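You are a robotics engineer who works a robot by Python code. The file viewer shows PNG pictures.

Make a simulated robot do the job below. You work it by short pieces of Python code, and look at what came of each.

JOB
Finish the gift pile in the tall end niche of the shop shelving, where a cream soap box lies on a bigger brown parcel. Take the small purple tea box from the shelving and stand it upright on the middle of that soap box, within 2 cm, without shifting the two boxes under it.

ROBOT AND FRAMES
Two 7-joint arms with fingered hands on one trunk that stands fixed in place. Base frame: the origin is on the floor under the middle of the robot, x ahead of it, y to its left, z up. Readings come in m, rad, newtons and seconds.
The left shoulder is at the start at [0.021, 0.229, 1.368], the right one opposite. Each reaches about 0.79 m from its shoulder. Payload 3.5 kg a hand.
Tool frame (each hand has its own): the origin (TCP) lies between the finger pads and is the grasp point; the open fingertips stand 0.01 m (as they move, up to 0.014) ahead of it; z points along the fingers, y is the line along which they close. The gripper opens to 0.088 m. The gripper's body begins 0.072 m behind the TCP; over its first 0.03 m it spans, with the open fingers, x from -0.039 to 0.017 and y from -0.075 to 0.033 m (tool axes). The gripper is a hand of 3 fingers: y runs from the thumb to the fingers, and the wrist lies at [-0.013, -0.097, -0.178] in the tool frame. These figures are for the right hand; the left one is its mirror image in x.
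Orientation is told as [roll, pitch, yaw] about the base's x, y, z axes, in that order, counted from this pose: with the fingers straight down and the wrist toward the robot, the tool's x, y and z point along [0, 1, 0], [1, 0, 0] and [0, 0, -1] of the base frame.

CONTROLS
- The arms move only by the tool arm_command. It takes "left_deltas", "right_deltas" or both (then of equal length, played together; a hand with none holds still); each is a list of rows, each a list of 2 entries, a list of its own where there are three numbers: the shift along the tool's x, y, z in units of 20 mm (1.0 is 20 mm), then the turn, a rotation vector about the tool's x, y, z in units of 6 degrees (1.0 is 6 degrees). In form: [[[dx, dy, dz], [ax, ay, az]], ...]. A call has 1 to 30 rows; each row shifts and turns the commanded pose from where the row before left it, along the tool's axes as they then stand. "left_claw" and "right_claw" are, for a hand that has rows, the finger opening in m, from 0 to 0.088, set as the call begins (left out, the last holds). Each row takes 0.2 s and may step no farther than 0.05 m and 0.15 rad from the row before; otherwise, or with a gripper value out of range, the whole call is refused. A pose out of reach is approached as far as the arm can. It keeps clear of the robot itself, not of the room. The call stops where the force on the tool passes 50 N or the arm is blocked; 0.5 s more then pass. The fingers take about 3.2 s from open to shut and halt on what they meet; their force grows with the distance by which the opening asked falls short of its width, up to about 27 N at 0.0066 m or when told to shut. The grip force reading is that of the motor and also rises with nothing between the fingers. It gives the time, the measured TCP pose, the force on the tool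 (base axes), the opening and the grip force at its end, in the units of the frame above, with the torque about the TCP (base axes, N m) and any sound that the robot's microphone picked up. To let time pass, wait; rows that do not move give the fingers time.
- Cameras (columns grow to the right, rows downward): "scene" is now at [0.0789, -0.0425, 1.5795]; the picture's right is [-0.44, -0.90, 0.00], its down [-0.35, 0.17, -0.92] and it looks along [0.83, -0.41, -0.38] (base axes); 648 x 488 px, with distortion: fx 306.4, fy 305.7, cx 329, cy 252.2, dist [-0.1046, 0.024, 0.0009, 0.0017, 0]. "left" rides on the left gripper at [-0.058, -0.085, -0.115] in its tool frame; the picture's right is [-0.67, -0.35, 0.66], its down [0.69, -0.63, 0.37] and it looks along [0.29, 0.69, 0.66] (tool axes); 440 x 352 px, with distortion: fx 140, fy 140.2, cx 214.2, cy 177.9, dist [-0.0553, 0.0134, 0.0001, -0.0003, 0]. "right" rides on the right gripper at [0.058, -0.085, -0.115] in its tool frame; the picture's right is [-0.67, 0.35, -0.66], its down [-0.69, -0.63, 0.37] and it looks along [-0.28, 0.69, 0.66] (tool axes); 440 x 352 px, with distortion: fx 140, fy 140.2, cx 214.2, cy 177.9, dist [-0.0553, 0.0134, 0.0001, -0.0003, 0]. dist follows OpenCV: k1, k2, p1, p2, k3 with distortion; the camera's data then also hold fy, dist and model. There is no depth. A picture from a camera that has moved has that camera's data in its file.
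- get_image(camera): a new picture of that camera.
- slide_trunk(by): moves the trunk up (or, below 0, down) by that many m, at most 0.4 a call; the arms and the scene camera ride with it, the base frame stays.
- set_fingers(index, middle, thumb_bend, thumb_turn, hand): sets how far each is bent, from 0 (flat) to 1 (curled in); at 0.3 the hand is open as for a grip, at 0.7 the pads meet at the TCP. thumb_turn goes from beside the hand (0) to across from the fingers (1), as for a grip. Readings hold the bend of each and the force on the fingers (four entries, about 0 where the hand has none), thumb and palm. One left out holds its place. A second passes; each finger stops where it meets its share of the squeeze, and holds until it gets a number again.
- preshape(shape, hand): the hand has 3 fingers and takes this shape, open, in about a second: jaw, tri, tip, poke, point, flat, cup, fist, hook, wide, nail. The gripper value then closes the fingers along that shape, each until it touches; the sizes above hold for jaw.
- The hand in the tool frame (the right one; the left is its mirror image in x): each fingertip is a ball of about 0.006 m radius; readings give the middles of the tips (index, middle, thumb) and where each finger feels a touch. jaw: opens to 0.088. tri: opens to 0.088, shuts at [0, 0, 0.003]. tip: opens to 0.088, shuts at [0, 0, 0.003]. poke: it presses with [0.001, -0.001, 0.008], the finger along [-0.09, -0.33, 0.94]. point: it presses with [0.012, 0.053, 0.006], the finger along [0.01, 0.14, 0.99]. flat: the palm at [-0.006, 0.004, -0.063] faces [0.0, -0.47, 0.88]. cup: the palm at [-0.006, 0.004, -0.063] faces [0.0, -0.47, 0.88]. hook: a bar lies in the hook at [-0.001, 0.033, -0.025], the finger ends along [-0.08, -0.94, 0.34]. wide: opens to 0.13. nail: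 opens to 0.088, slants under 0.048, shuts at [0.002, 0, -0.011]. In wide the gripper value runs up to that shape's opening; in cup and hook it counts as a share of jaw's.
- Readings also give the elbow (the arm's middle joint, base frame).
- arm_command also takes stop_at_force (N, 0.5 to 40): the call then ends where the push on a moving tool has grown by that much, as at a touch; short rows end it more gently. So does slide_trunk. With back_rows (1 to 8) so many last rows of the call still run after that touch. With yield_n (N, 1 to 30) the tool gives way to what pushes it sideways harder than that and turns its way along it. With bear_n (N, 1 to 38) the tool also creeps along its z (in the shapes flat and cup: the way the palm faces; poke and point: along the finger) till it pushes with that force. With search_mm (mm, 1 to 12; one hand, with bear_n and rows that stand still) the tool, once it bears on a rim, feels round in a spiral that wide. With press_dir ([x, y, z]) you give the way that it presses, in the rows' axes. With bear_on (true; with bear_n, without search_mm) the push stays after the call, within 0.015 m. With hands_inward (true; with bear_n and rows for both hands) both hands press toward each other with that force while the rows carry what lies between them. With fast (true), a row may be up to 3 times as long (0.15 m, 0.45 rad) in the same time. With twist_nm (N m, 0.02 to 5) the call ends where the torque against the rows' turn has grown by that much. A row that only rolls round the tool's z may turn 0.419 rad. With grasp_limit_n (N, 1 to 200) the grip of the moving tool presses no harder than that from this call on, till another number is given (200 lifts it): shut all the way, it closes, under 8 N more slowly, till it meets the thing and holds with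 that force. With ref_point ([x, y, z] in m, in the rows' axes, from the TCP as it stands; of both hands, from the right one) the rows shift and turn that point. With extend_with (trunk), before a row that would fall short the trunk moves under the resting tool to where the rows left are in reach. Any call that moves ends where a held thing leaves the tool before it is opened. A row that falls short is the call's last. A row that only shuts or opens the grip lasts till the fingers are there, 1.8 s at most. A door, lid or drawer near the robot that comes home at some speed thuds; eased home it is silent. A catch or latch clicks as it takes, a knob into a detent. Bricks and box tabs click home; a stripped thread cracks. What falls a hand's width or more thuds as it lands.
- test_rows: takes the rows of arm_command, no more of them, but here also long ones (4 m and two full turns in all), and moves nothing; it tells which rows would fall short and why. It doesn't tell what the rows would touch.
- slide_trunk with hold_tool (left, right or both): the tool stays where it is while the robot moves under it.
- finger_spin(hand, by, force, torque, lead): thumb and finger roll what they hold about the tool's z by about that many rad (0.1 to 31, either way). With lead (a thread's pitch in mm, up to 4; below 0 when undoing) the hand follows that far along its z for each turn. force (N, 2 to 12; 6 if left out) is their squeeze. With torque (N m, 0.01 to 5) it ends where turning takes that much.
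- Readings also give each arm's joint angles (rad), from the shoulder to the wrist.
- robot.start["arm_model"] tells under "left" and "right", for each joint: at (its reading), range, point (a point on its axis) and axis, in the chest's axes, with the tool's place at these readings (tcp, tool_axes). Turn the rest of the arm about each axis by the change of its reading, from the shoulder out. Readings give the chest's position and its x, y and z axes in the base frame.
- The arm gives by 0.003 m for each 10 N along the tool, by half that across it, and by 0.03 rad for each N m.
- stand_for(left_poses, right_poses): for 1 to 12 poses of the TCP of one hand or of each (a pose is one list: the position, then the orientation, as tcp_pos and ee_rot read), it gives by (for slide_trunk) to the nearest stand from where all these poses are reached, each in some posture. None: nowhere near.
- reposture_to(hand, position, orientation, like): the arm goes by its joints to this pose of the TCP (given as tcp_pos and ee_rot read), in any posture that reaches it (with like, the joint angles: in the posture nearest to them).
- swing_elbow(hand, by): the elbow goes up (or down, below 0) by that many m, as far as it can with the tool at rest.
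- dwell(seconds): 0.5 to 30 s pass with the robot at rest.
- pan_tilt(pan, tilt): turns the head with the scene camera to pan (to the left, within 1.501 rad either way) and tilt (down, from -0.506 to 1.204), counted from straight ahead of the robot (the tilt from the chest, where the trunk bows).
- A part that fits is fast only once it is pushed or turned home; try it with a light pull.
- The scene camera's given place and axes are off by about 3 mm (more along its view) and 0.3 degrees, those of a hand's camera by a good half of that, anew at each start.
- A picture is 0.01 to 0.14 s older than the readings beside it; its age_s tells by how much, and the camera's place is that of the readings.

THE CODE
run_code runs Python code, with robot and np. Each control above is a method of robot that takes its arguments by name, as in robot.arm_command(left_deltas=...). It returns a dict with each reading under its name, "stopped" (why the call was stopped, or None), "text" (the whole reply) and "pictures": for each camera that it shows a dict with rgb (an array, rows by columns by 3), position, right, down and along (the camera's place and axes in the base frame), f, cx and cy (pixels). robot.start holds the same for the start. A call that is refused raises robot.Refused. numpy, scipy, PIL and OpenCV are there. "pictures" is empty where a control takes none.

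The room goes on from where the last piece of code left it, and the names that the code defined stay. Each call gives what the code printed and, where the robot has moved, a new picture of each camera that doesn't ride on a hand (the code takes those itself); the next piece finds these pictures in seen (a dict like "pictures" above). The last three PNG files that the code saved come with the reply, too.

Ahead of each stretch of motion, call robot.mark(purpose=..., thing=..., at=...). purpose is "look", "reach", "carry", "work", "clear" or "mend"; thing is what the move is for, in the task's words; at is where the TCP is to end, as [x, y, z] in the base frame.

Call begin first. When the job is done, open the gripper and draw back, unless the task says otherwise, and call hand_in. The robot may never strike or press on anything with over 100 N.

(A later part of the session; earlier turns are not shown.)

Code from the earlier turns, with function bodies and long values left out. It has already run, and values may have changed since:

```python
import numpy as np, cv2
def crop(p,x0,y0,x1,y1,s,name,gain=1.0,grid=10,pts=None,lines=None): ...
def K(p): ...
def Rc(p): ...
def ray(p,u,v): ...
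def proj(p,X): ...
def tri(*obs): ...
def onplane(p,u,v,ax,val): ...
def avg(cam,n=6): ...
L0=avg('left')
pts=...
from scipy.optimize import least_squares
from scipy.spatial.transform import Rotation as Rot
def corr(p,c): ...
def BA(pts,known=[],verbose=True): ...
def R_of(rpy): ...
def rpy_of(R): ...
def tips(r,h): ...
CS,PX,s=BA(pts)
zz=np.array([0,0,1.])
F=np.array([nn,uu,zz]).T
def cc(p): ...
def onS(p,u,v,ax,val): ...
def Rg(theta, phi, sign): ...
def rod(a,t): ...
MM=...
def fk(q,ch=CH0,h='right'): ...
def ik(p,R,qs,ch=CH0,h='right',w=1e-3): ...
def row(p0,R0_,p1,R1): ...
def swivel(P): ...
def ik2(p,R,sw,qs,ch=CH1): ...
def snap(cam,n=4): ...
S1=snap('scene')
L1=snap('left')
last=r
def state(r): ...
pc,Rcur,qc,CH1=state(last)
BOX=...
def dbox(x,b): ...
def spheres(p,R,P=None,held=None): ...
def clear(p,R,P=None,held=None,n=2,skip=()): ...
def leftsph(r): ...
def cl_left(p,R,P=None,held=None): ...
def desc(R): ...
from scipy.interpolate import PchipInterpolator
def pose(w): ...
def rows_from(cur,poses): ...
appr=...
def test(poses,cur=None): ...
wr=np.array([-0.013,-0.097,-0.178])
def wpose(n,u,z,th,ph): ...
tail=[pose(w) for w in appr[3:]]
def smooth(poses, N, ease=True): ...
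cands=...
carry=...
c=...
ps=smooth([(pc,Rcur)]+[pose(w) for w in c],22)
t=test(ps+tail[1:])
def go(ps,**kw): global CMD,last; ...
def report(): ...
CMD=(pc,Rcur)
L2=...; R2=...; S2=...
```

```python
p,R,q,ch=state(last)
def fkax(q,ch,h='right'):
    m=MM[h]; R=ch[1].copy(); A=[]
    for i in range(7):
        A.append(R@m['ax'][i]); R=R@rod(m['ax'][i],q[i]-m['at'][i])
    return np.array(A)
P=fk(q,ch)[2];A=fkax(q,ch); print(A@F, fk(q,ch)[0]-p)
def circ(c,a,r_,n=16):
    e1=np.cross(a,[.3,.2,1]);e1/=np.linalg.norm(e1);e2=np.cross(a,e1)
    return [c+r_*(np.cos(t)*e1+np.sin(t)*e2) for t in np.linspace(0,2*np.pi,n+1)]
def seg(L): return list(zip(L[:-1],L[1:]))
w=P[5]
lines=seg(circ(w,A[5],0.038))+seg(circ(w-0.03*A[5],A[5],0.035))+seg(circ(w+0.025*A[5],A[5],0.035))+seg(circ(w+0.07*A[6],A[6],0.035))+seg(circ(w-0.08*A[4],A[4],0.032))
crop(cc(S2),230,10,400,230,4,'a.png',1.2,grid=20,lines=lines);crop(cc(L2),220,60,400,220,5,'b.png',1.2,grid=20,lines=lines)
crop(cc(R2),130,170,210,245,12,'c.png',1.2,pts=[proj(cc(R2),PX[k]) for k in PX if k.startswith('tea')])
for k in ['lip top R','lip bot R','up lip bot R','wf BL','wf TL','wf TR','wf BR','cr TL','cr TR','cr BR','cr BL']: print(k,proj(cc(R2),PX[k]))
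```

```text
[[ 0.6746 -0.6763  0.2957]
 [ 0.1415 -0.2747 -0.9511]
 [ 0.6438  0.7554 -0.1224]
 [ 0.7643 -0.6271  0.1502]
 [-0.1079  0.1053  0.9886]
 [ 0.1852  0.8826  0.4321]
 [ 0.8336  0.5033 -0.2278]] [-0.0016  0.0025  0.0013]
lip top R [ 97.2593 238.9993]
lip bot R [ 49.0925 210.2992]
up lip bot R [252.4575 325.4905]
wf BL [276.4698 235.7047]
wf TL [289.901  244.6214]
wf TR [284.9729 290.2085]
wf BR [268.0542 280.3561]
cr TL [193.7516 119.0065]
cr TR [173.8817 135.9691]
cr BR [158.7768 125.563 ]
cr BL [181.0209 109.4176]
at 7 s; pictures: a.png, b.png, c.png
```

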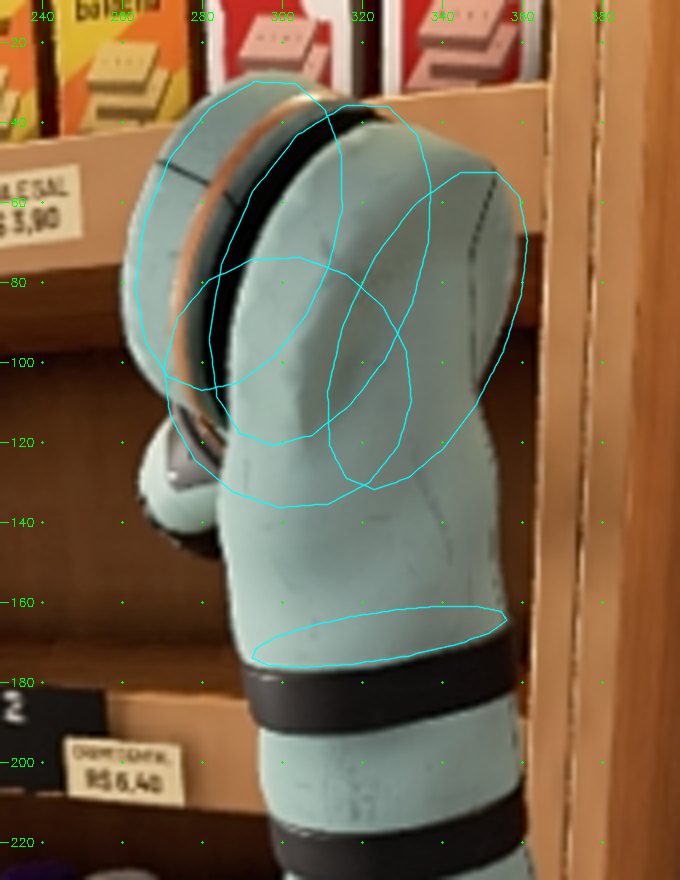

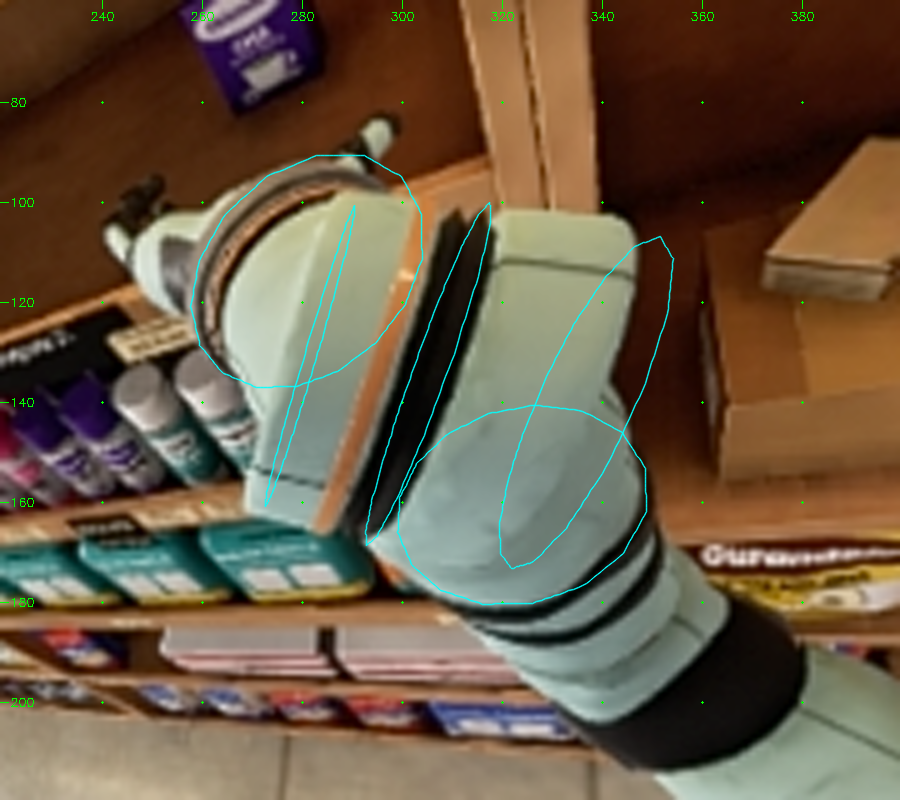

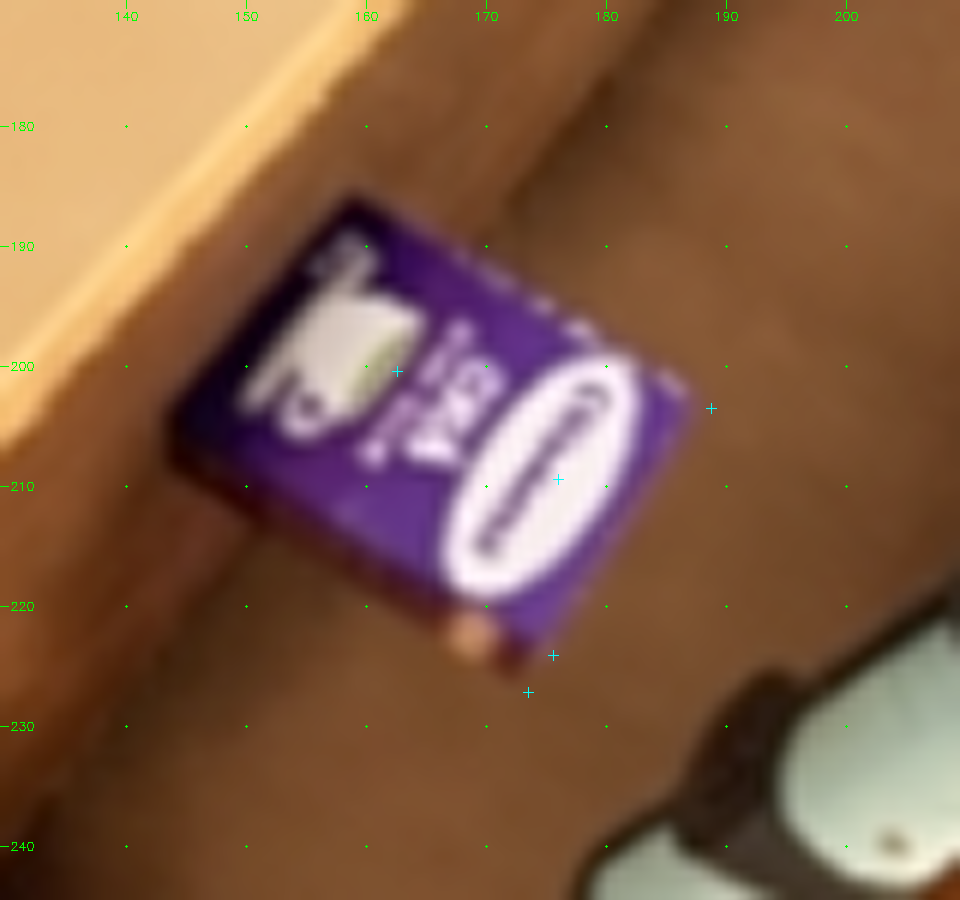

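```python
crop(R2,235,225,300,345,8,'a.png',0.8)
crop(R2,40,100,205,250,6,'b.png',0.8)
crop(L2,340,70,440,170,9,'c.png',1.3)
```

```text
at 7 s; pictures: a.png, b.png, c.png
```

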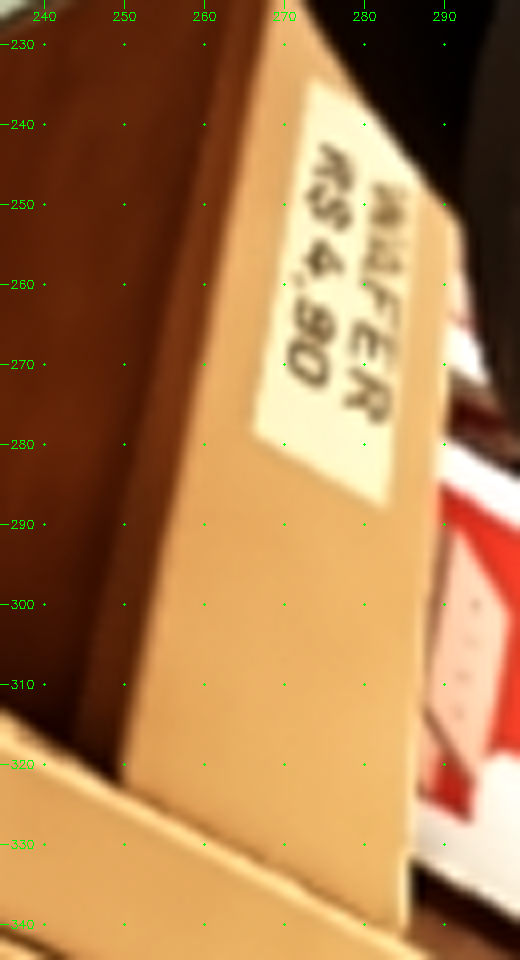

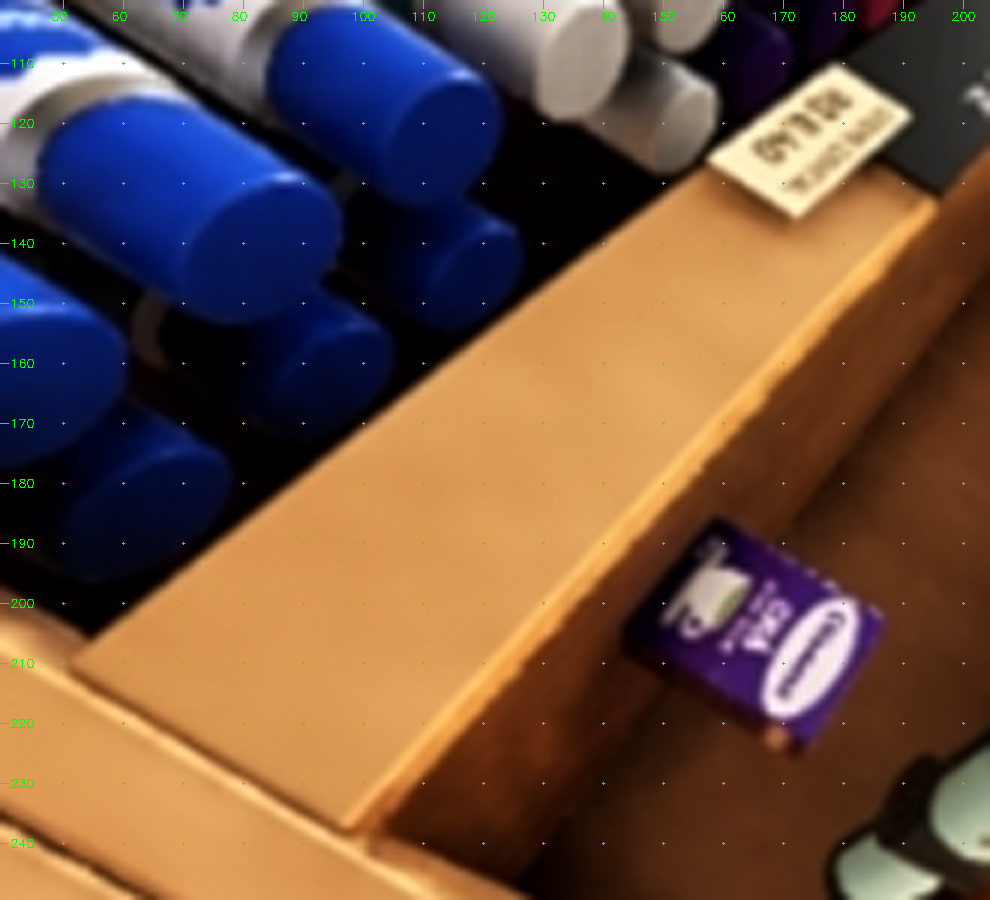

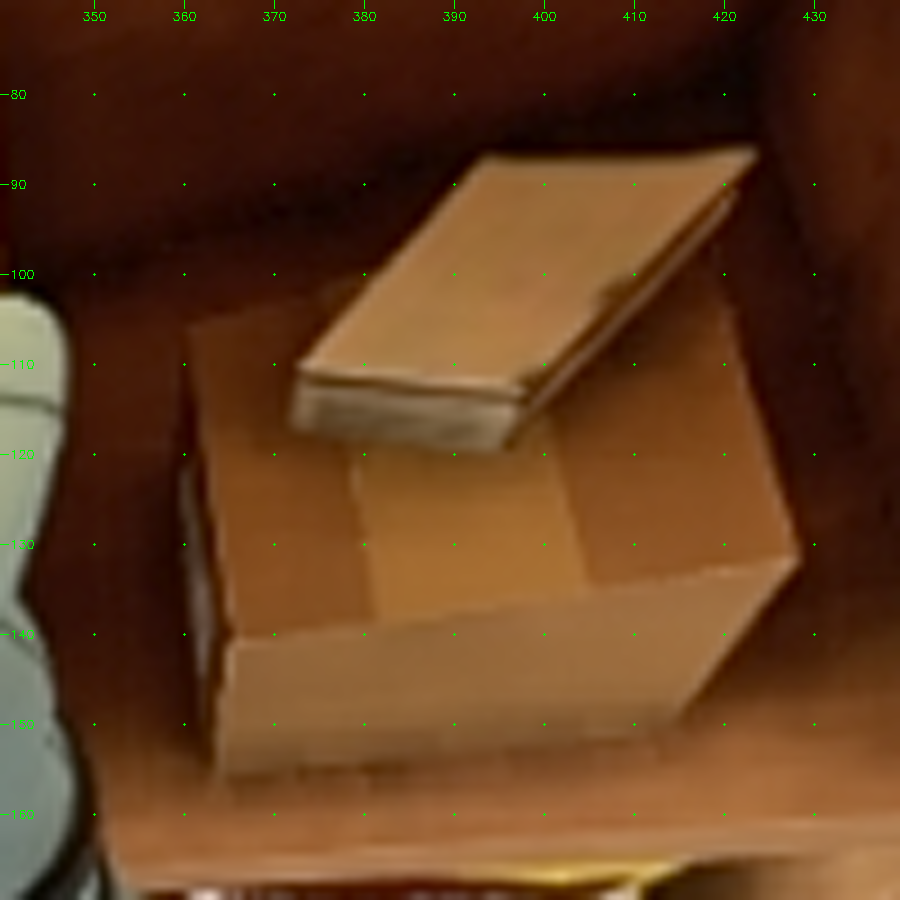

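```python
def add(k,*o): pts.setdefault(k,[]).extend(o)
add('tea TL',(R2,187,202.3),(S1,313,144.6),(L1,256,60.2));add('tea TR',(R2,174.3,223.5),(S1,339,145),(L1,274.8,48.8))
add('tea TRback',(R2,172,226),(S1,343.3,144.7),(L1,276.2,42.4));add('tea logo',(R2,174.5,209.1),(S1,326,153.4),(L1,267.6,60.7));add('tea cup',(R2,161,200),(S1,325.4,171))
add('tea BL',(R2,158.8,185.3),(S1,314.2,183),(L0,260.3,71),(L1,267,82.7));add('tea BR',(R2,143,204.5),(S1,338.5,183.5),(L0,278.3,61),(L1,284,74.3))
add('wf BL',(R2,273.6,234.3));add('wf BR',(R2,266,278.5));add('wf TR',(R2,282.7,288));add('up lip bot R',(R2,249.6,323.3))
add('cr TL',(R2,191.7,118.8));add('cr TR',(R2,172.3,136));add('cr BR',(R2,157,125.8));add('cr BL',(R2,178.7,109.8))
add('lip top R',(R2,96.3,237.3),(S1,361.3,189.3),(L1,318.2,93.5));add('lip bot R',(R2,50,210),(S1,360,218.5),(L1,321.2,108.5))
add('soap L',(S1,422,300.5),(L2,372.7,110.3));add('soap B',(S1,444.7,288.3),(L2,393.2,86.8));add('soap R',(S1,466,298.3),(L2,423.8,86));add('soap F',(S1,444.2,312.3),(L2,398,113))
add('parcel FL',(S1,407.3,335),(L2,365,140.8));add('parcel FR',(S1,466.8,346),(L2,428.5,131.7));add('parcel BL',(S1,412.6,297.8),(L2,360.5,106))
CS,PX,s=BA(pts); print(CS, np.sqrt(np.mean(s.fun**2)))
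for k in PX: print(k,F.T@PX[k])
```

```text
{'scene': array([-0.0035, -0.0008, -0.0002, -0.0015, -0.0033, -0.    , -0.4501]), 'left': array([-0.0001, -0.0012,  0.0022,  0.0031,  0.0083, -0.0014, -0.4501]), 'right': array([ 0.0015,  0.0009, -0.0047, -0.0003,  0.0009, -0.0013, -0.4501])} 0.6698708492302843
tea TL [0.7449 0.2884 1.5955]
tea TR [0.7418 0.2283 1.5955]
tea TRback [0.7717 0.2271 1.5954]
tea logo [0.7409 0.2569 1.5776]
tea cup [0.7426 0.2587 1.5392]
lip top R [0.5817 0.1398 1.5337]
lip bot R [0.5816 0.1398 1.4833]
soap L [0.7172 0.0172 1.2645]
soap B [ 0.7904 -0.0331  1.2653]
soap R [ 0.7572 -0.0806  1.2649]
soap F [ 0.6869 -0.0315  1.2606]
soap Fbot [ 0.6841 -0.0312  1.2312]
parcel FL [0.6248 0.0391 1.2287]
parcel FR [ 0.6224 -0.0791  1.2308]
parcel BL [0.7799 0.0397 1.231 ]
parcel FLbot [0.6273 0.0396 1.1176]
parcel FRbot [ 0.6247 -0.0803  1.1209]
niche FL [0.5838 0.1012 1.1198]
ag TL [0.5795 0.3975 1.7563]
ag TR [0.5798 0.3357 1.7564]
ag BR [0.5801 0.3357 1.7287]
ag BL [0.5807 0.3984 1.7284]
wf2 BL [0.5805 0.5462 1.7281]
wf2 BR [0.58   0.4835 1.7281]
wf BL [0.5795 0.2499 1.7289]
wf TL [0.579  0.2493 1.7561]
wf TR [0.5794 0.1879 1.7562]
wf BR [0.5807 0.1882 1.729 ]
up lip bot R [0.5799 0.1394 1.7177]
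cr TL [0.578  0.3635 1.5139]
cr TR [0.5763 0.2991 1.5139]
cr BR [0.5771 0.3002 1.4847]
cr BL [0.5773 0.3638 1.4849]
tea BL [0.7419 0.2865 1.5117]
tea BR [0.7379 0.2277 1.5137]
at 7 s; pictures: none, as the robot has not moved
```

```python
BOX.update({'divider':([0.579,0.101,0],[0.93,0.141,2.2]),'lip':([0.579,0.141,1.484],[0.594,1.1,1.534]),'upper':([0.579,0.141,1.717],[0.93,1.1,2.2]),'rwall':([0.579,-0.15,0],[0.93,-0.128,2.2])})
def Rg3(th,ph,ro=0):
    # roll about the level heading; + lifts the thumb (right) side
    t=np.radians(th); h=F@np.array([np.cos(t),np.sin(t),0])
    return rod(h,-np.radians(ro))@Rg(th,ph,1)
def pose(w): return F@np.array(w[:3]),Rg3(*w[3:])
def fine(p,R,sw,qs):
    q,e=ik2(p,R,sw,qs,CH1); P=fk(q,CH1)[2];A=fkax(q,CH1);w=P[5]
    parts={'wrist':sum([circ(w+t*A[5],A[5],0.037,24) for t in (-.028,0,.028)],[]),'fore':sum([circ(w-t*A[4],A[4],0.036,24) for t in np.arange(0.03,.2,.01)],[]),'neck':sum([circ(w+t*A[6],A[6],0.035,24) for t in np.arange(0.04,.11,.01)],[]),'cam':[p+R@[0.058,-0.085,-0.115]]}
    out={}
    for bn in ('divider','lip','upper'):
        out[bn]=min((round(float(min(dbox(F.T@x,BOX[bn]) for x in v)),3),k) for k,v in parts.items())
    return q,out
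qs=np.array([1.64,0.38,0.3,0.73,2.47,1.29,1.63])
for w_ in [(0.756,0.258,1.575,-13,17,0),(0.756,0.258,1.577,-14,15,0),(0.756,0.258,1.577,-12,14,6),(0.756,0.258,1.577,-12,13,10),(0.756,0.258,1.577,-10,13,10),(0.756,0.258,1.577,-13,14,7)]:
    print(w_,test([pose((0.60,0.245,1.605,-10,16,w_[5]/2)),pose((0.68,0.265,1.59)+w_[3:]),pose(w_)])[:150])
    for sw in (0,15,30):
        q_,o=fine(*pose(w_),sw,qs); print('   ',sw,q_.round(2),o)
```

```text
(0.756, 0.258, 1.575, -13, 17, 0) every row is in reach
    0 [1.63 0.37 0.3  0.73 2.47 1.26 1.63] {'divider': (0.014, 'fore'), 'lip': (0.027, 'cam'), 'upper': (0.041, 'wrist')}
    15 [1.61 0.46 0.05 0.72 2.65 1.29 1.73] {'divider': (0.009, 'fore'), 'lip': (0.027, 'cam'), 'upper': (0.039, 'wrist')}
    30 [ 1.62  0.55 -0.19  0.73  2.85  1.29  1.83] {'divider': (0.004, 'fore'), 'lip': (0.026, 'fore'), 'upper': (0.037, 'wrist')}
(0.756, 0.258, 1.577, -14, 15, 0) every row is in reach
    0 [1.62 0.36 0.3  0.74 2.43 1.24 1.64] {'divider': (0.018, 'fore'), 'lip': (0.025, 'cam'), 'upper': (0.045, 'wrist')}
    15 [1.6  0.45 0.05 0.74 2.61 1.27 1.74] {'divider': (0.013, 'fore'), 'lip': (0.025, 'cam'), 'upper': (0.043, 'wrist')}
    30 [ 1.61  0.54 -0.19  0.74  2.8   1.28  1.85] {'divider': (0.008, 'fore'), 'lip': (0.025, 'cam'), 'upper': (0.041, 'wrist')}
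(0.756, 0.258, 1.577, -12, 14, 6) every row is in reach
    0 [1.65 0.37 0.3  0.69 2.45 1.27 1.52] {'divider': (0.017, 'fore'), 'lip': (0.032, 'cam'), 'upper': (0.038, 'wrist')}
    15 [1.64 0.46 0.05 0.69 2.64 1.3  1.61] {'divider': (0.012, 'fore'), 'lip': (0.031, 'fore'), 'upper': (0.036, 'wrist')}
    30 [ 1.64  0.54 -0.2   0.69  2.84  1.3   1.71] {'divider': (0.007, 'fore'), 'lip': (0.029, 'fore'), 'upper': (0.034, 'wrist')}
(0.756, 0.258, 1.577, -12, 13, 10) every row is in reach
    0 [1.68 0.38 0.29 0.63 2.43 1.28 1.48] {'divider': (0.02, 'fore'), 'lip': (0.035, 'cam'), 'upper': (0.034, 'wrist')}
    15 [1.67 0.45 0.05 0.63 2.63 1.3  1.56] {'divider': (0.015, 'fore'), 'lip': (0.035, 'cam'), 'upper': (0.032, 'wrist')}
    30 [ 1.67  0.53 -0.2   0.63  2.83  1.31  1.65] {'divider': (0.01, 'fore'), 'lip': (0.033, 'fore'), 'upper': (0.031, 'wrist')}
(0.756, 0.258, 1.577, -10, 13, 10) every row is in reach
    0 [1.66 0.38 0.29 0.67 2.48 1.29 1.43] {'divider': (0.014, 'fore'), 'lip': (0.036, 'cam'), 'upper': (0.035, 'wrist')}
    15 [1.65 0.47 0.05 0.67 2.67 1.31 1.52] {'divider': (0.009, 'fore'), 'lip': (0.032, 'fore'), 'upper': (0.032, 'wrist')}
    30 [ 1.66  0.55 -0.2   0.67  2.88  1.31  1.61] {'divider': (0.005, 'fore'), 'lip': (0.03, 'fore'), 'upper': (0.031, 'wrist')}
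(0.756, 0.258, 1.577, -13, 14, 7) every row is in reach
    0 [1.67 0.37 0.3  0.65 2.42 1.27 1.54] {'divider': (0.02, 'fore'), 'lip': (0.032, 'cam'), 'upper': (0.036, 'wrist')}
    15 [1.66 0.45 0.05 0.65 2.62 1.3  1.62] {'divider': (0.015, 'fore'), 'lip': (0.032, 'cam'), 'upper': (0.034, 'wrist')}
    30 [ 1.67  0.53 -0.2   0.65  2.82  1.3   1.71] {'divider': (0.01, 'fore'), 'lip': (0.032, 'cam'), 'upper': (0.032, 'wrist')}
at 7 s; pictures: scene
```

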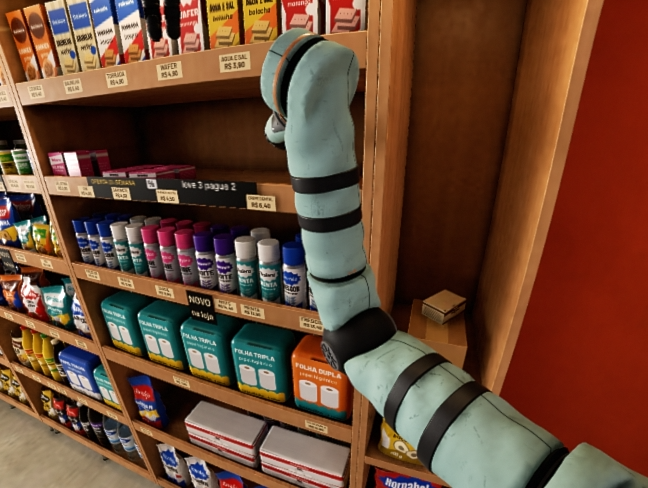

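```python
CMD=state(last)[:2]
ps=smooth([CMD]+[pose(w) for w in [(0.60,0.246,1.603,-10,16,2),(0.655,0.259,1.592,-12.5,15,4.5),(0.705,0.260,1.579,-13,15,5)]],11)
t=test(ps+[pose((0.751,0.259,1.573,-13,15,5))]); print(min(clear(*x,n=1)[0] for x in ps),t)
if t.startswith('every'):
    robot.mark(purpose='reach',thing='small purple tea box',at=[float(x) for x in pose((0.751,0.259,1.573,-13,15,5))[0]])
    go(ps)
    S3=snap('scene');L3=snap('left');R3=snap('right')
    def boxlines(lo,hi,T=lambda x:F@x):
        C=[np.array([a,b,c]) for a in (lo[0],hi[0]) for b in (lo[1],hi[1]) for c in (lo[2],hi[2])]
        return [(T(C[i]),T(C[j])) for i in range(8) for j in range(i) if bin(i^j).count('1')==1]
    TL=boxlines([0.741,0.228,1.513],[0.772,0.288,1.5955])
    crop(cc(L3),220,10,400,200,5,'b.png',1.4,grid=20,lines=TL);crop(cc(R3),110,120,290,290,6,'c.png',1.2,grid=10,lines=TL,pts=[proj(cc(R3),x) for x in tips(last,'right')])
```

```text
(0.016, 'cam', 'lip') every row is in reach
max step 0.019246618172567242 0.024422513277780368
stopped None
t: 9.8
right_tcp_pos: [0.6844, -0.3128, 1.5756]
right_ee_rot: [-1.307, 0.087, 0.564]
right_wrist_force: [0.5, 0.1, -0.1]
right_torque: [0.0, 0.0, 0.01]
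right_opening: 0.0876
right_gripper_force: 0.1
right_shape: jaw
right_bend: [0.3, 0.3, 0.3, 0.97]
right_finger forces: [0.0, 0.0, 0.0, 0.0, 0.0, 0.0]
right_fingertips: [[0.0046, 0.0481, 0.0014], [-0.0092, 0.0497, 0.0029], [0.0003, -0.0494, 0.0011]]
right_joint angles: [1.564, 0.269, 0.286, 1.002, 2.304, 1.538, 1.442]
right_elbow: [0.331, -0.2284, 1.4245]
right joints allow a turn about the tool's z of: [1.047, -0.524]
trunk travel left (down, up): [-0.455, 0.0]
chest position: [-0.0265, -0.0012, 1.3803]
chest axes: [[1.0, 0.0, -0.0023], [0.0, 1.0, 0.0009], [0.0023, -0.0009, 1.0]]
head pan, tilt: [-0.459, 0.386]
tcp [0.7055 0.2617 1.5756] [-14.  15.  -5.] cmd [0.705 0.26  1.579] swivel 0.9008853666276944 el [0.3958 0.0755 1.4239] wr [0.5189 0.2098 1.6462] [(0.013, 'cam', 'lip'), (0.031, 'cam', 'shelf'), (0.044, 'fore0.15', 'divider')]
at 10 s; pictures: scene, b.png, c.png
```

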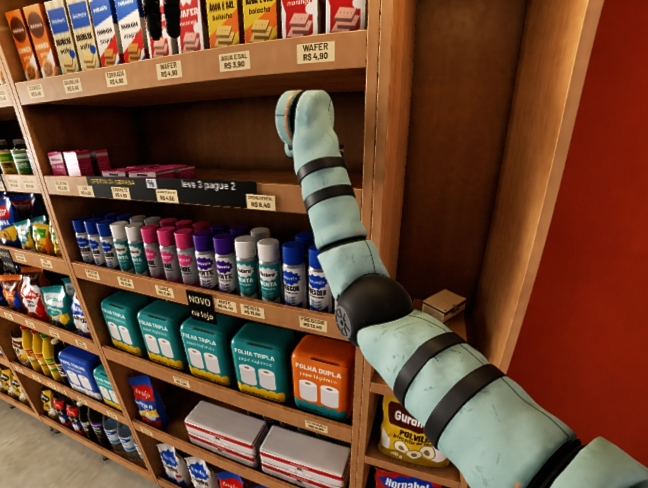

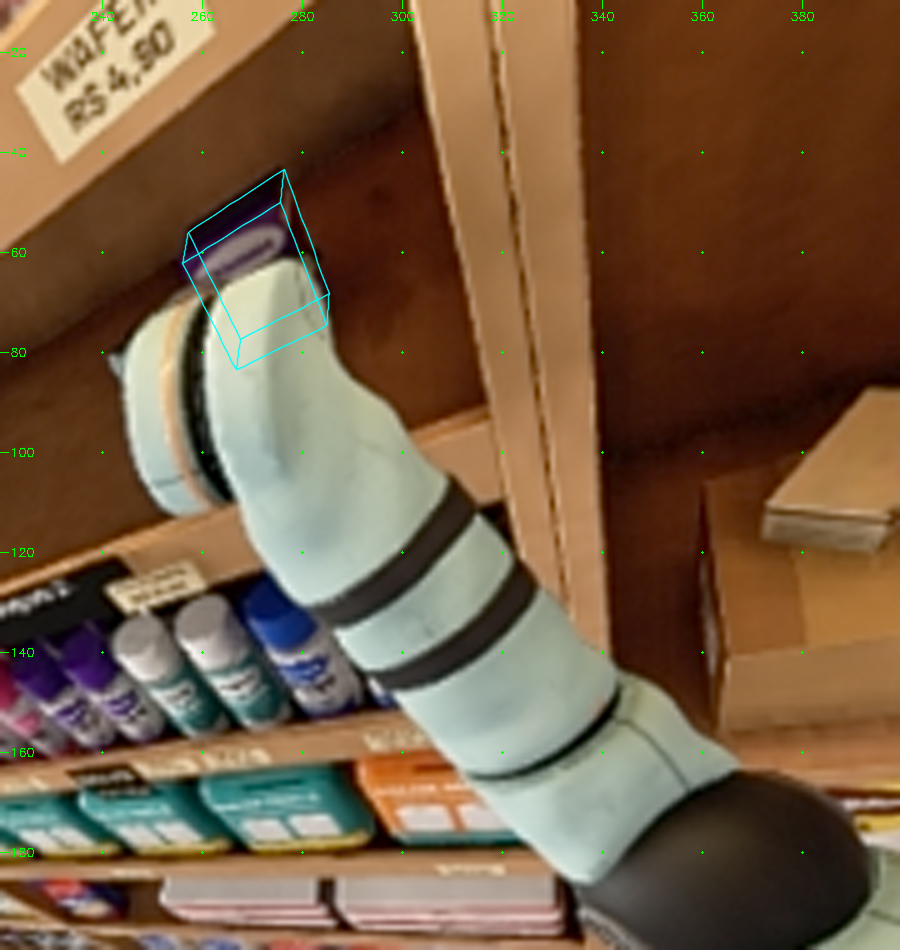

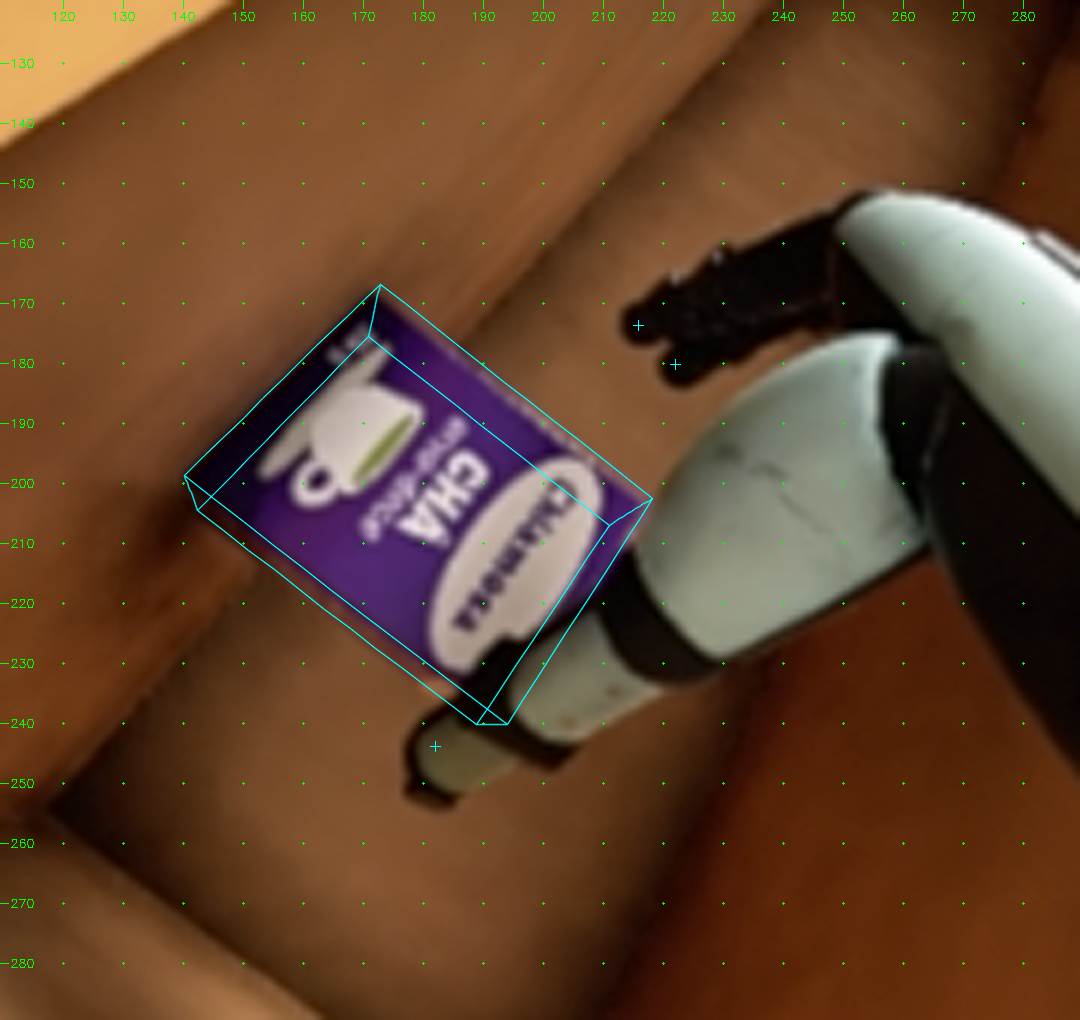

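```python
ps=smooth([CMD,pose((0.751,0.2575,1.575,-12.5,15,5))],5)
go(ps,stop_at_force=5)
L4=snap('left');R4=snap('right')
print(tips(last,'right')@F)
crop(cc(L4),220,10,400,200,5,'b.png',1.4,grid=20,lines=TL);crop(cc(R4),110,120,290,290,6,'c.png',1.2,grid=10,lines=TL,pts=[proj(cc(R4),x) for x in tips(last,'right')])
```

```text
max step 0.01541373846065055 0.0029088820866572654
stopped None
t: 12.1
right_tcp_pos: [0.7154, -0.3465, 1.5736]
right_ee_rot: [-1.306, 0.088, 0.57]
right_wrist_force: [0.1, 0.9, 0.6]
right_torque: [-0.02, 0.01, 0.03]
right_opening: 0.0876
right_gripper_force: 0.1
right_shape: jaw
right_bend: [0.3, 0.3, 0.3, 0.97]
right_finger forces: [0.1, 0.0, 0.0, 0.0, 0.0, 0.0]
right_fingertips: [[0.0046, 0.0481, 0.0014], [-0.0092, 0.0497, 0.0029], [0.0003, -0.0494, 0.0011]]
right_joint angles: [1.642, 0.335, 0.36, 0.747, 2.381, 1.316, 1.503]
right_elbow: [0.3279, -0.2412, 1.4524]
right joints allow a turn about the tool's z of: [1.047, -0.175]
trunk travel left (down, up): [-0.455, 0.0]
chest position: [-0.0264, -0.0013, 1.3803]
chest axes: [[1.0, 0.0, -0.0024], [0.0, 1.0, 0.001], [0.0024, -0.001, 1.0]]
head pan, tilt: [-0.459, 0.386]
tcp [0.7513 0.2597 1.5736] [-14.  15.  -5.] cmd [0.751  0.2575 1.575 ] swivel -3.8684227199561123 el [0.4032 0.0633 1.4535] wr [0.5651 0.2059 1.6434] [(0.01, 'fore0.15', 'divider'), (0.011, 'cam', 'lip'), (0.018, 'fore0.30', 'divider')]
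[[0.7616 0.306  1.5646]
 [0.7672 0.3076 1.5773]
 [0.7416 0.2114 1.5774]]
at 12 s; pictures: scene, b.png, c.png
```

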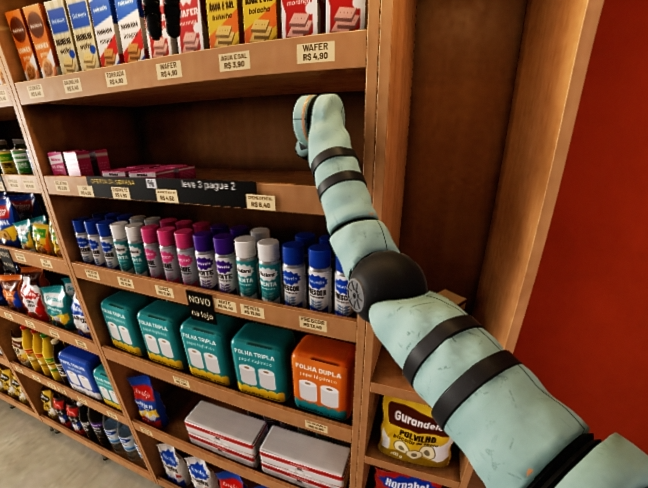

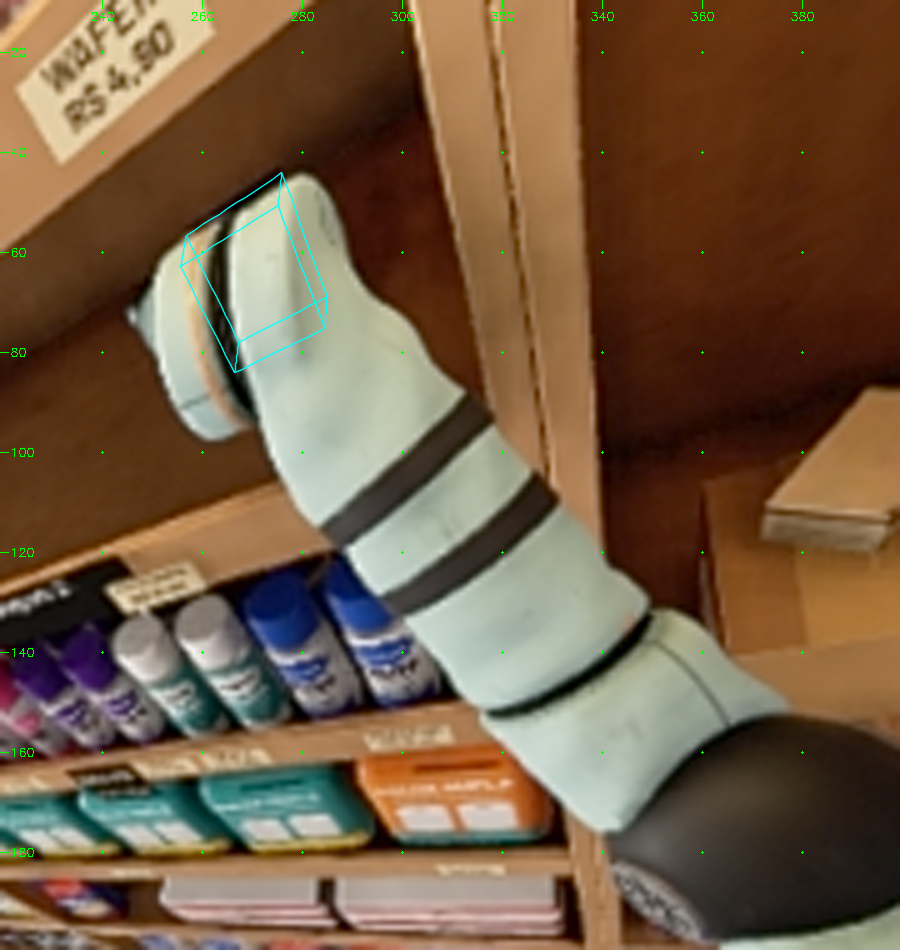

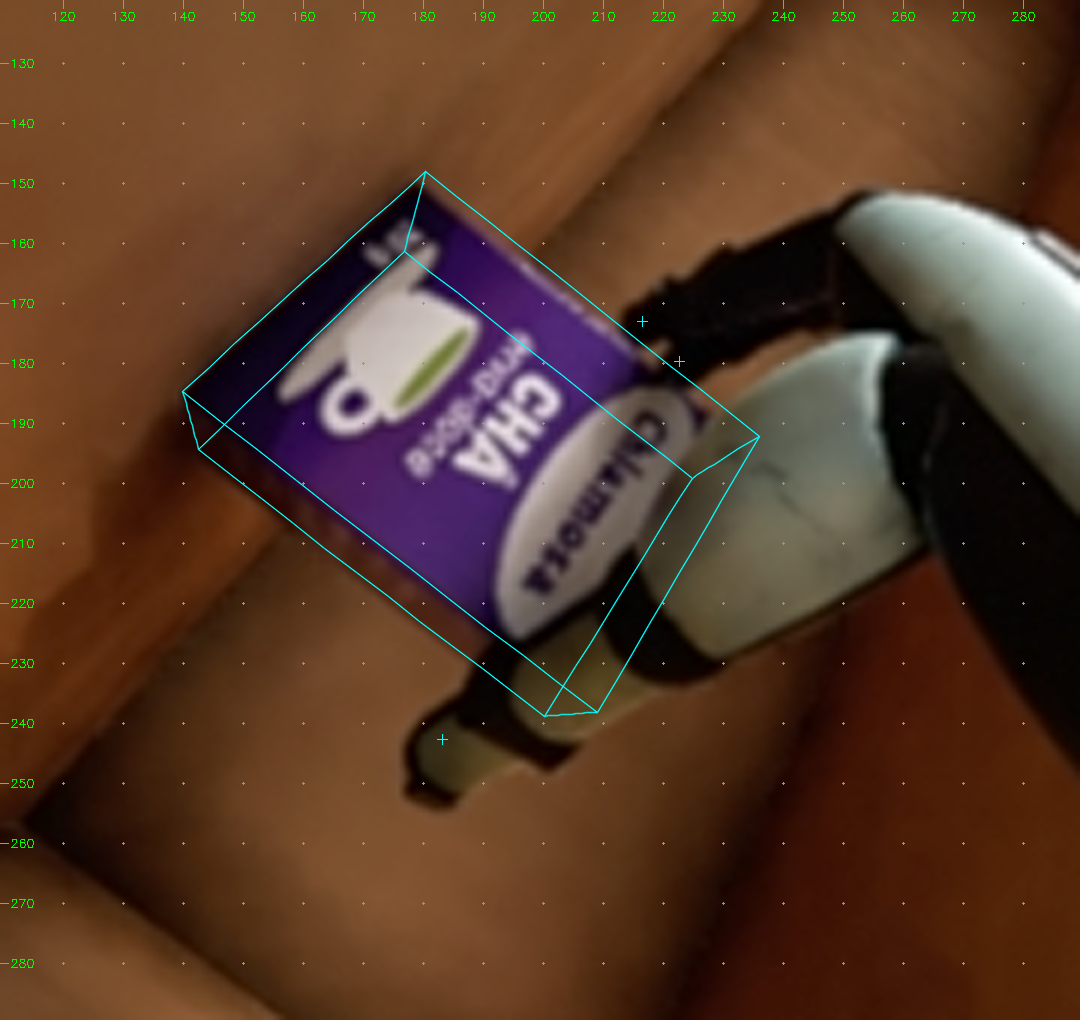

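```python
z7=np.array([0,0,0,0,0,0,-0.5])
def nom(p): return corr(p,z7)
p,R,q,ch=state(last)
print('cam in tool',R.T@(R4['position']-p))
print('nominal tips',[proj(nom(R4),x) for x in tips(last,'right')])
crop(R4,160,215,220,265,14,'a.png',1.5,pts=[proj(nom(R4),x) for x in tips(last,'right')])
crop(R4,130,140,240,235,9,'b.png',1.6,pts=[proj(nom(R4),x) for x in tips(last,'right')])
crop(R3,130,155,230,250,9,'c.png',1.6)
```

```text
cam in tool [ 0.0573 -0.0858 -0.1159]
nominal tips [array([217.718 , 173.5566]), array([224.0419, 180.2731]), array([183.8414, 246.0937])]
at 12 s; pictures: a.png, b.png, c.png
```

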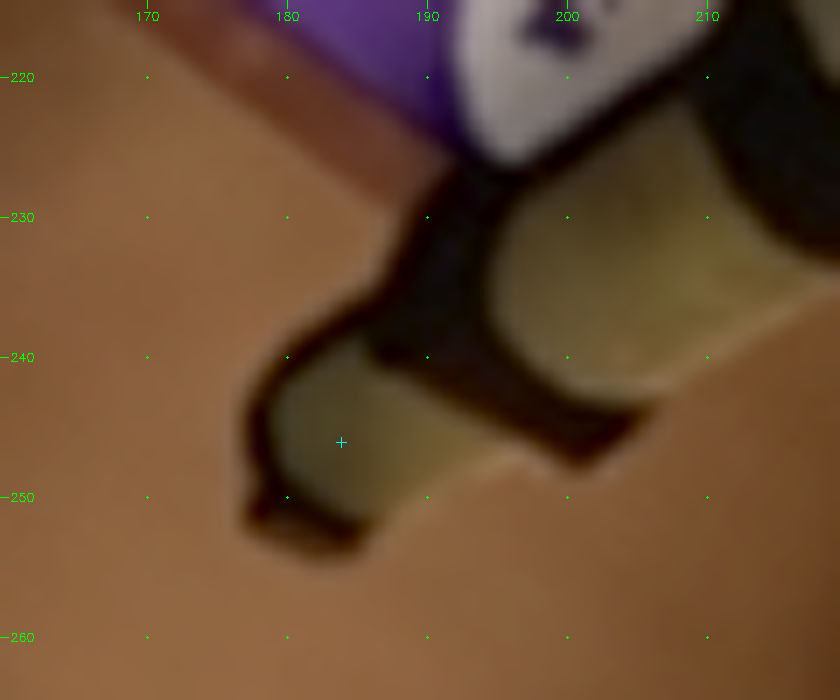

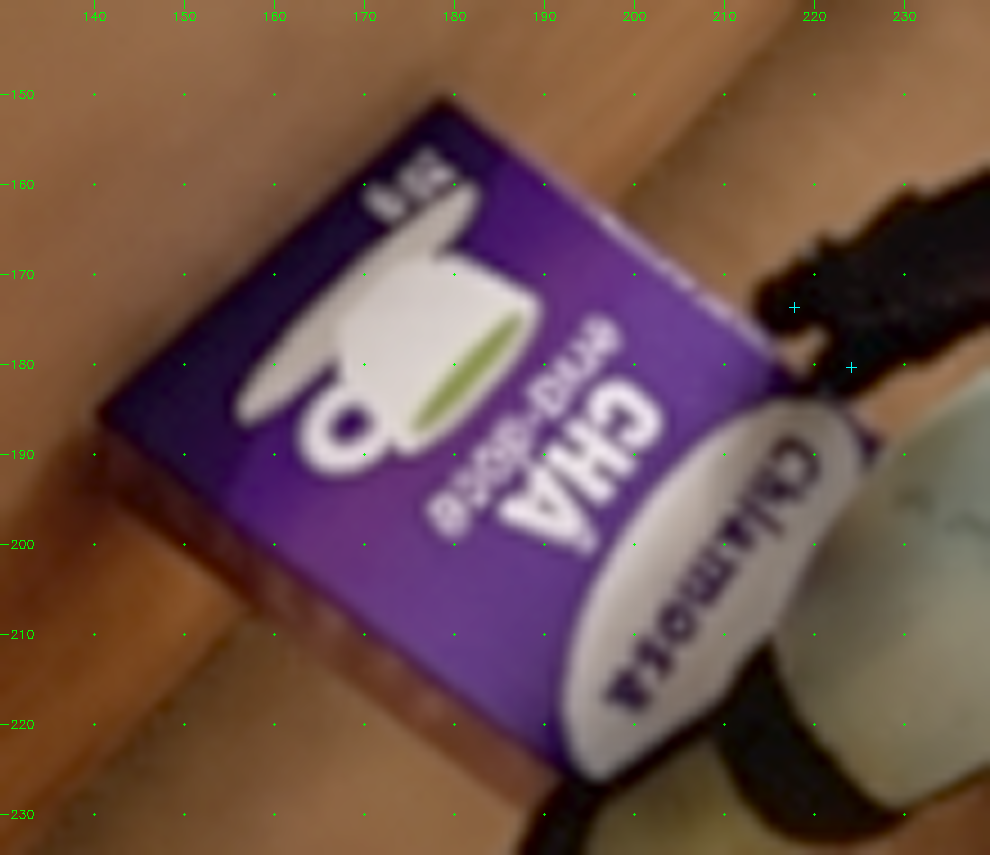

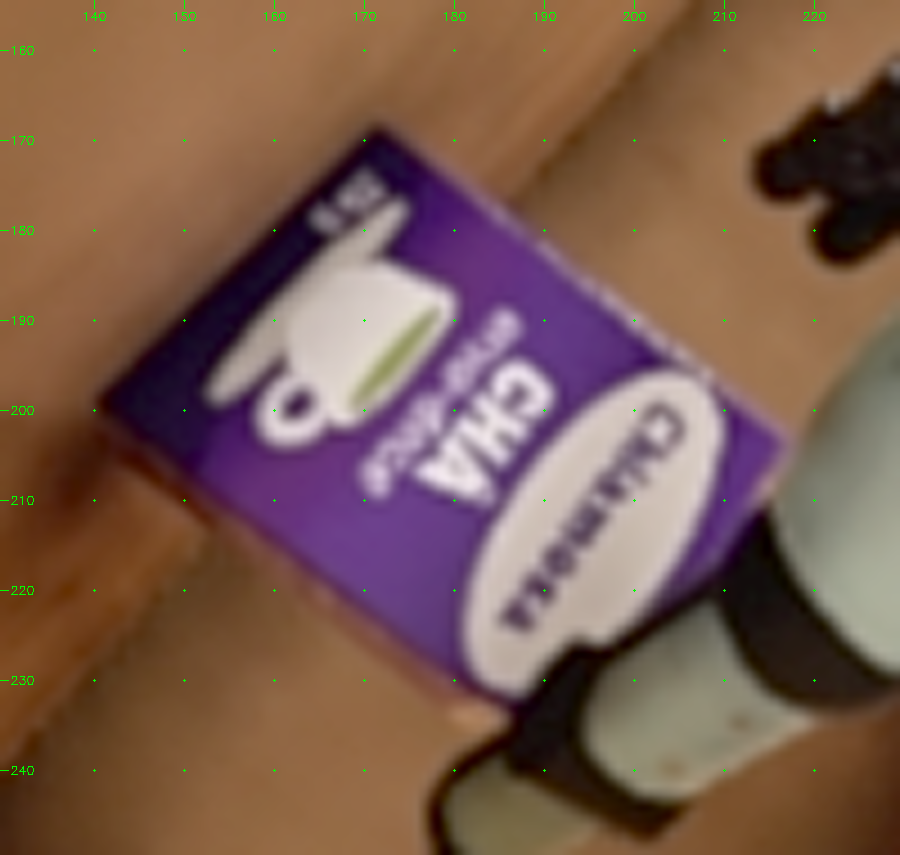

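```python
obs={'BL':[(R2,158.8,185.3),(R3,171.7,167.9),(R4,178.8,149.8)],'BR':[(R2,143,204.5),(R3,140,199),(R4,140,185.3)],
'cup':[(R2,161,200),(R3,173.6,194.2),(R4,181.6,181)],'handle':[(R2,155,203.5),(R3,162.3,199.2),(R4,168.3,186.5)],'TL':[(R2,187,202.3),(R3,217,203.2)],'TR':[(R2,174.3,223.5)]}
for k,o in obs.items():
    if len(o)>1:
        X,e=tri(*[(nom(p_),u,v) for p_,u,v in o]); print(k,F.T@X,e)
def bpts(x,W=0.059,H=0.082):
    n0,u0,z0,yaw=x[:4]; a=np.array([-np.sin(yaw),np.cos(yaw),0]); c=np.array([n0,u0,z0]); 
    return {'BL':c+a*W/2,'BR':c-a*W/2,'TL':c+a*W/2+zz*H,'TR':c-a*W/2+zz*H,'cup':c+a*x[4]+zz*x[5],'handle':c+a*x[6]+zz*x[7]}
def res(x): 
    B=bpts(x,x[8],x[9]); return np.concatenate([proj(nom(p_),F@B[k])-[u,v] for k,o in obs.items() for p_,u,v in o]+[[(x[8]-.059)*200,(x[9]-.082)*200]])
s=least_squares(res,[.741,.258,1.513,0,0,.027,-.015,.02,.059,.082]); print(s.x,np.abs(s.fun).max())
T4=tips(last,'right')
known=[(T4[0],R4,217.0,173.5,0.4),(T4[1],R4,223.5,180.3,0.4),(T4[2],R4,183.6,246.6,0.8)]
add('tea BL',*obs['BL'][1:]);add('tea BR',*obs['BR'][1:]);add('tea cup',*obs['cup'][1:]);add('tea TL',*obs['TL'][1:])
CS,PX,s=BA(pts,known); print(CS, np.sqrt(np.mean(s.fun**2)))
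for k in PX:
    if k.split()[0] in('tea','soap','lip','niche','parcel'): print(k,F.T@PX[k])
```

```text
BL [0.7517 0.2912 1.5097] [0.0003, 0.0004, 0.0001]
BR [0.7436 0.2297 1.5121] [0.0003, 0.0003, 0.0003]
cup [0.7521 0.2624 1.537 ] [0.0007, 0.0004, 0.0003]
handle [0.747  0.2465 1.5313] [0.0003, 0.0002, 0.0003]
TL [0.7443 0.289  1.5927] [0.0012, 0.0012]
[ 0.7491  0.2603  1.5105  0.0026  0.0007  0.027  -0.0133  0.0206  0.0591  0.083 ] 0.8993745642607109
{'scene': array([-0.0057,  0.0003,  0.0008, -0.0005, -0.0011,  0.0009, -0.5586]), 'left': array([-0.0006, -0.0006,  0.0041,  0.0061,  0.0086, -0.0008, -0.5586]), 'right': array([ 0.0008, -0.0007, -0.0038, -0.0021,  0.0005, -0.0013, -0.5586])} 0.6984209838977838
tea TL [0.7466 0.2892 1.5946]
tea TR [0.743  0.229  1.5946]
tea TRback [0.7729 0.2277 1.5946]
tea logo [0.7421 0.2576 1.5767]
tea cup [0.7452 0.2596 1.538 ]
lip top R [0.5822 0.1408 1.5326]
lip bot R [0.5821 0.1408 1.4821]
soap L [0.7181 0.0177 1.263 ]
soap B [ 0.7915 -0.0328  1.2638]
soap R [ 0.7582 -0.0804  1.2633]
soap F [ 0.6877 -0.031   1.259 ]
soap Fbot [ 0.6849 -0.0307  1.2297]
parcel FL [0.6256 0.0399 1.2272]
parcel FR [ 0.6232 -0.0785  1.2291]
parcel BL [0.7809 0.04   1.2296]
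parcel FLbot [0.6282 0.0404 1.1159]
parcel FRbot [ 0.6256 -0.0797  1.1188]
niche FL [0.5846 0.1021 1.1183]
tea BL [0.7441 0.2875 1.5111]
tea BR [0.7395 0.2282 1.5127]
at 12 s; pictures: none, as the robot has not moved
```

```python
print(fine(*pose((0.7555,0.260,1.573,-12,15,5)),-4,qs))
ps=smooth([CMD,pose((0.7555,0.2578,1.5745,-11,15,5))],2,ease=False)
go(ps+[ps[-1]]*7,right_claw=0.0,grasp_limit_n=7)
R5=snap('right'); print(tips(last,'right')@F)
TL=boxlines([0.748,0.2305,1.5105],[0.779,0.290,1.5935])
crop(nom(R5),110,120,290,290,6,'c.png',1.5,grid=10,lines=TL,pts=[proj(nom(R5),x) for x in tips(last,'right')])
```

```text
(array([1.6524, 0.3487, 0.362 , 0.6927, 2.4066, 1.2611, 1.5241]), {'divider': (0.019, 'fore'), 'lip': (0.029, 'cam'), 'upper': (0.041, 'wrist')})
max step 0.002268810260907662 0.013089969389957502
stopped None
t: 13.9
right_tcp_pos: [0.717, -0.3494, 1.5749]
right_ee_rot: [-1.308, 0.098, 0.594]
right_wrist_force: [-0.1, 0.7, 0.9]
right_mean force: [-0.04, -0.17, 0.19]
right_torque: [-0.02, -0.02, 0.02]
right_opening: 0.0556
right_gripper_force: 6.5
right_shape: jaw
right_bend: [0.44, 0.43, 0.46, 0.99]
right_finger forces: [4.6, 1.8, 0.0, 0.0, 6.5, 0.1]
right_fingertips: [[0.0048, 0.0346, 0.0024], [-0.0087, 0.035, 0.003], [0.0001, -0.0336, 0.0021]]
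right_touch: [[0.005, 0.0314, 0.0038], [-0.0087, 0.0313, 0.0045], [0.0001, -0.0299, -0.0004]]
right_joint angles: [1.653, 0.347, 0.375, 0.717, 2.412, 1.29, 1.477]
right_elbow: [0.3283, -0.2417, 1.4563]
right joints allow a turn about the tool's z of: [1.047, -0.175]
trunk travel left (down, up): [-0.455, 0.0]
chest position: [-0.0267, -0.0013, 1.3803]
chest axes: [[1.0, 0.0, -0.0022], [0.0, 1.0, 0.0009], [0.0022, -0.0009, 1.0]]
head pan, tilt: [-0.459, 0.386]
tcp [0.7545 0.2588 1.5749] [-13.  15.  -6.] cmd [0.7555 0.2578 1.5745] swivel -4.8725156836188415 el [0.4044 0.0605 1.4579] wr [0.5711 0.2022 1.6442] [(0.004, 'fore0.15', 'divider'), (0.013, 'fore0.30', 'divider'), (0.016, 'cam', 'lip')]
[[0.762  0.2918 1.5663]
 [0.7663 0.2927 1.5791]
 [0.75   0.2255 1.5775]]
at 14 s; pictures: scene, c.png
```

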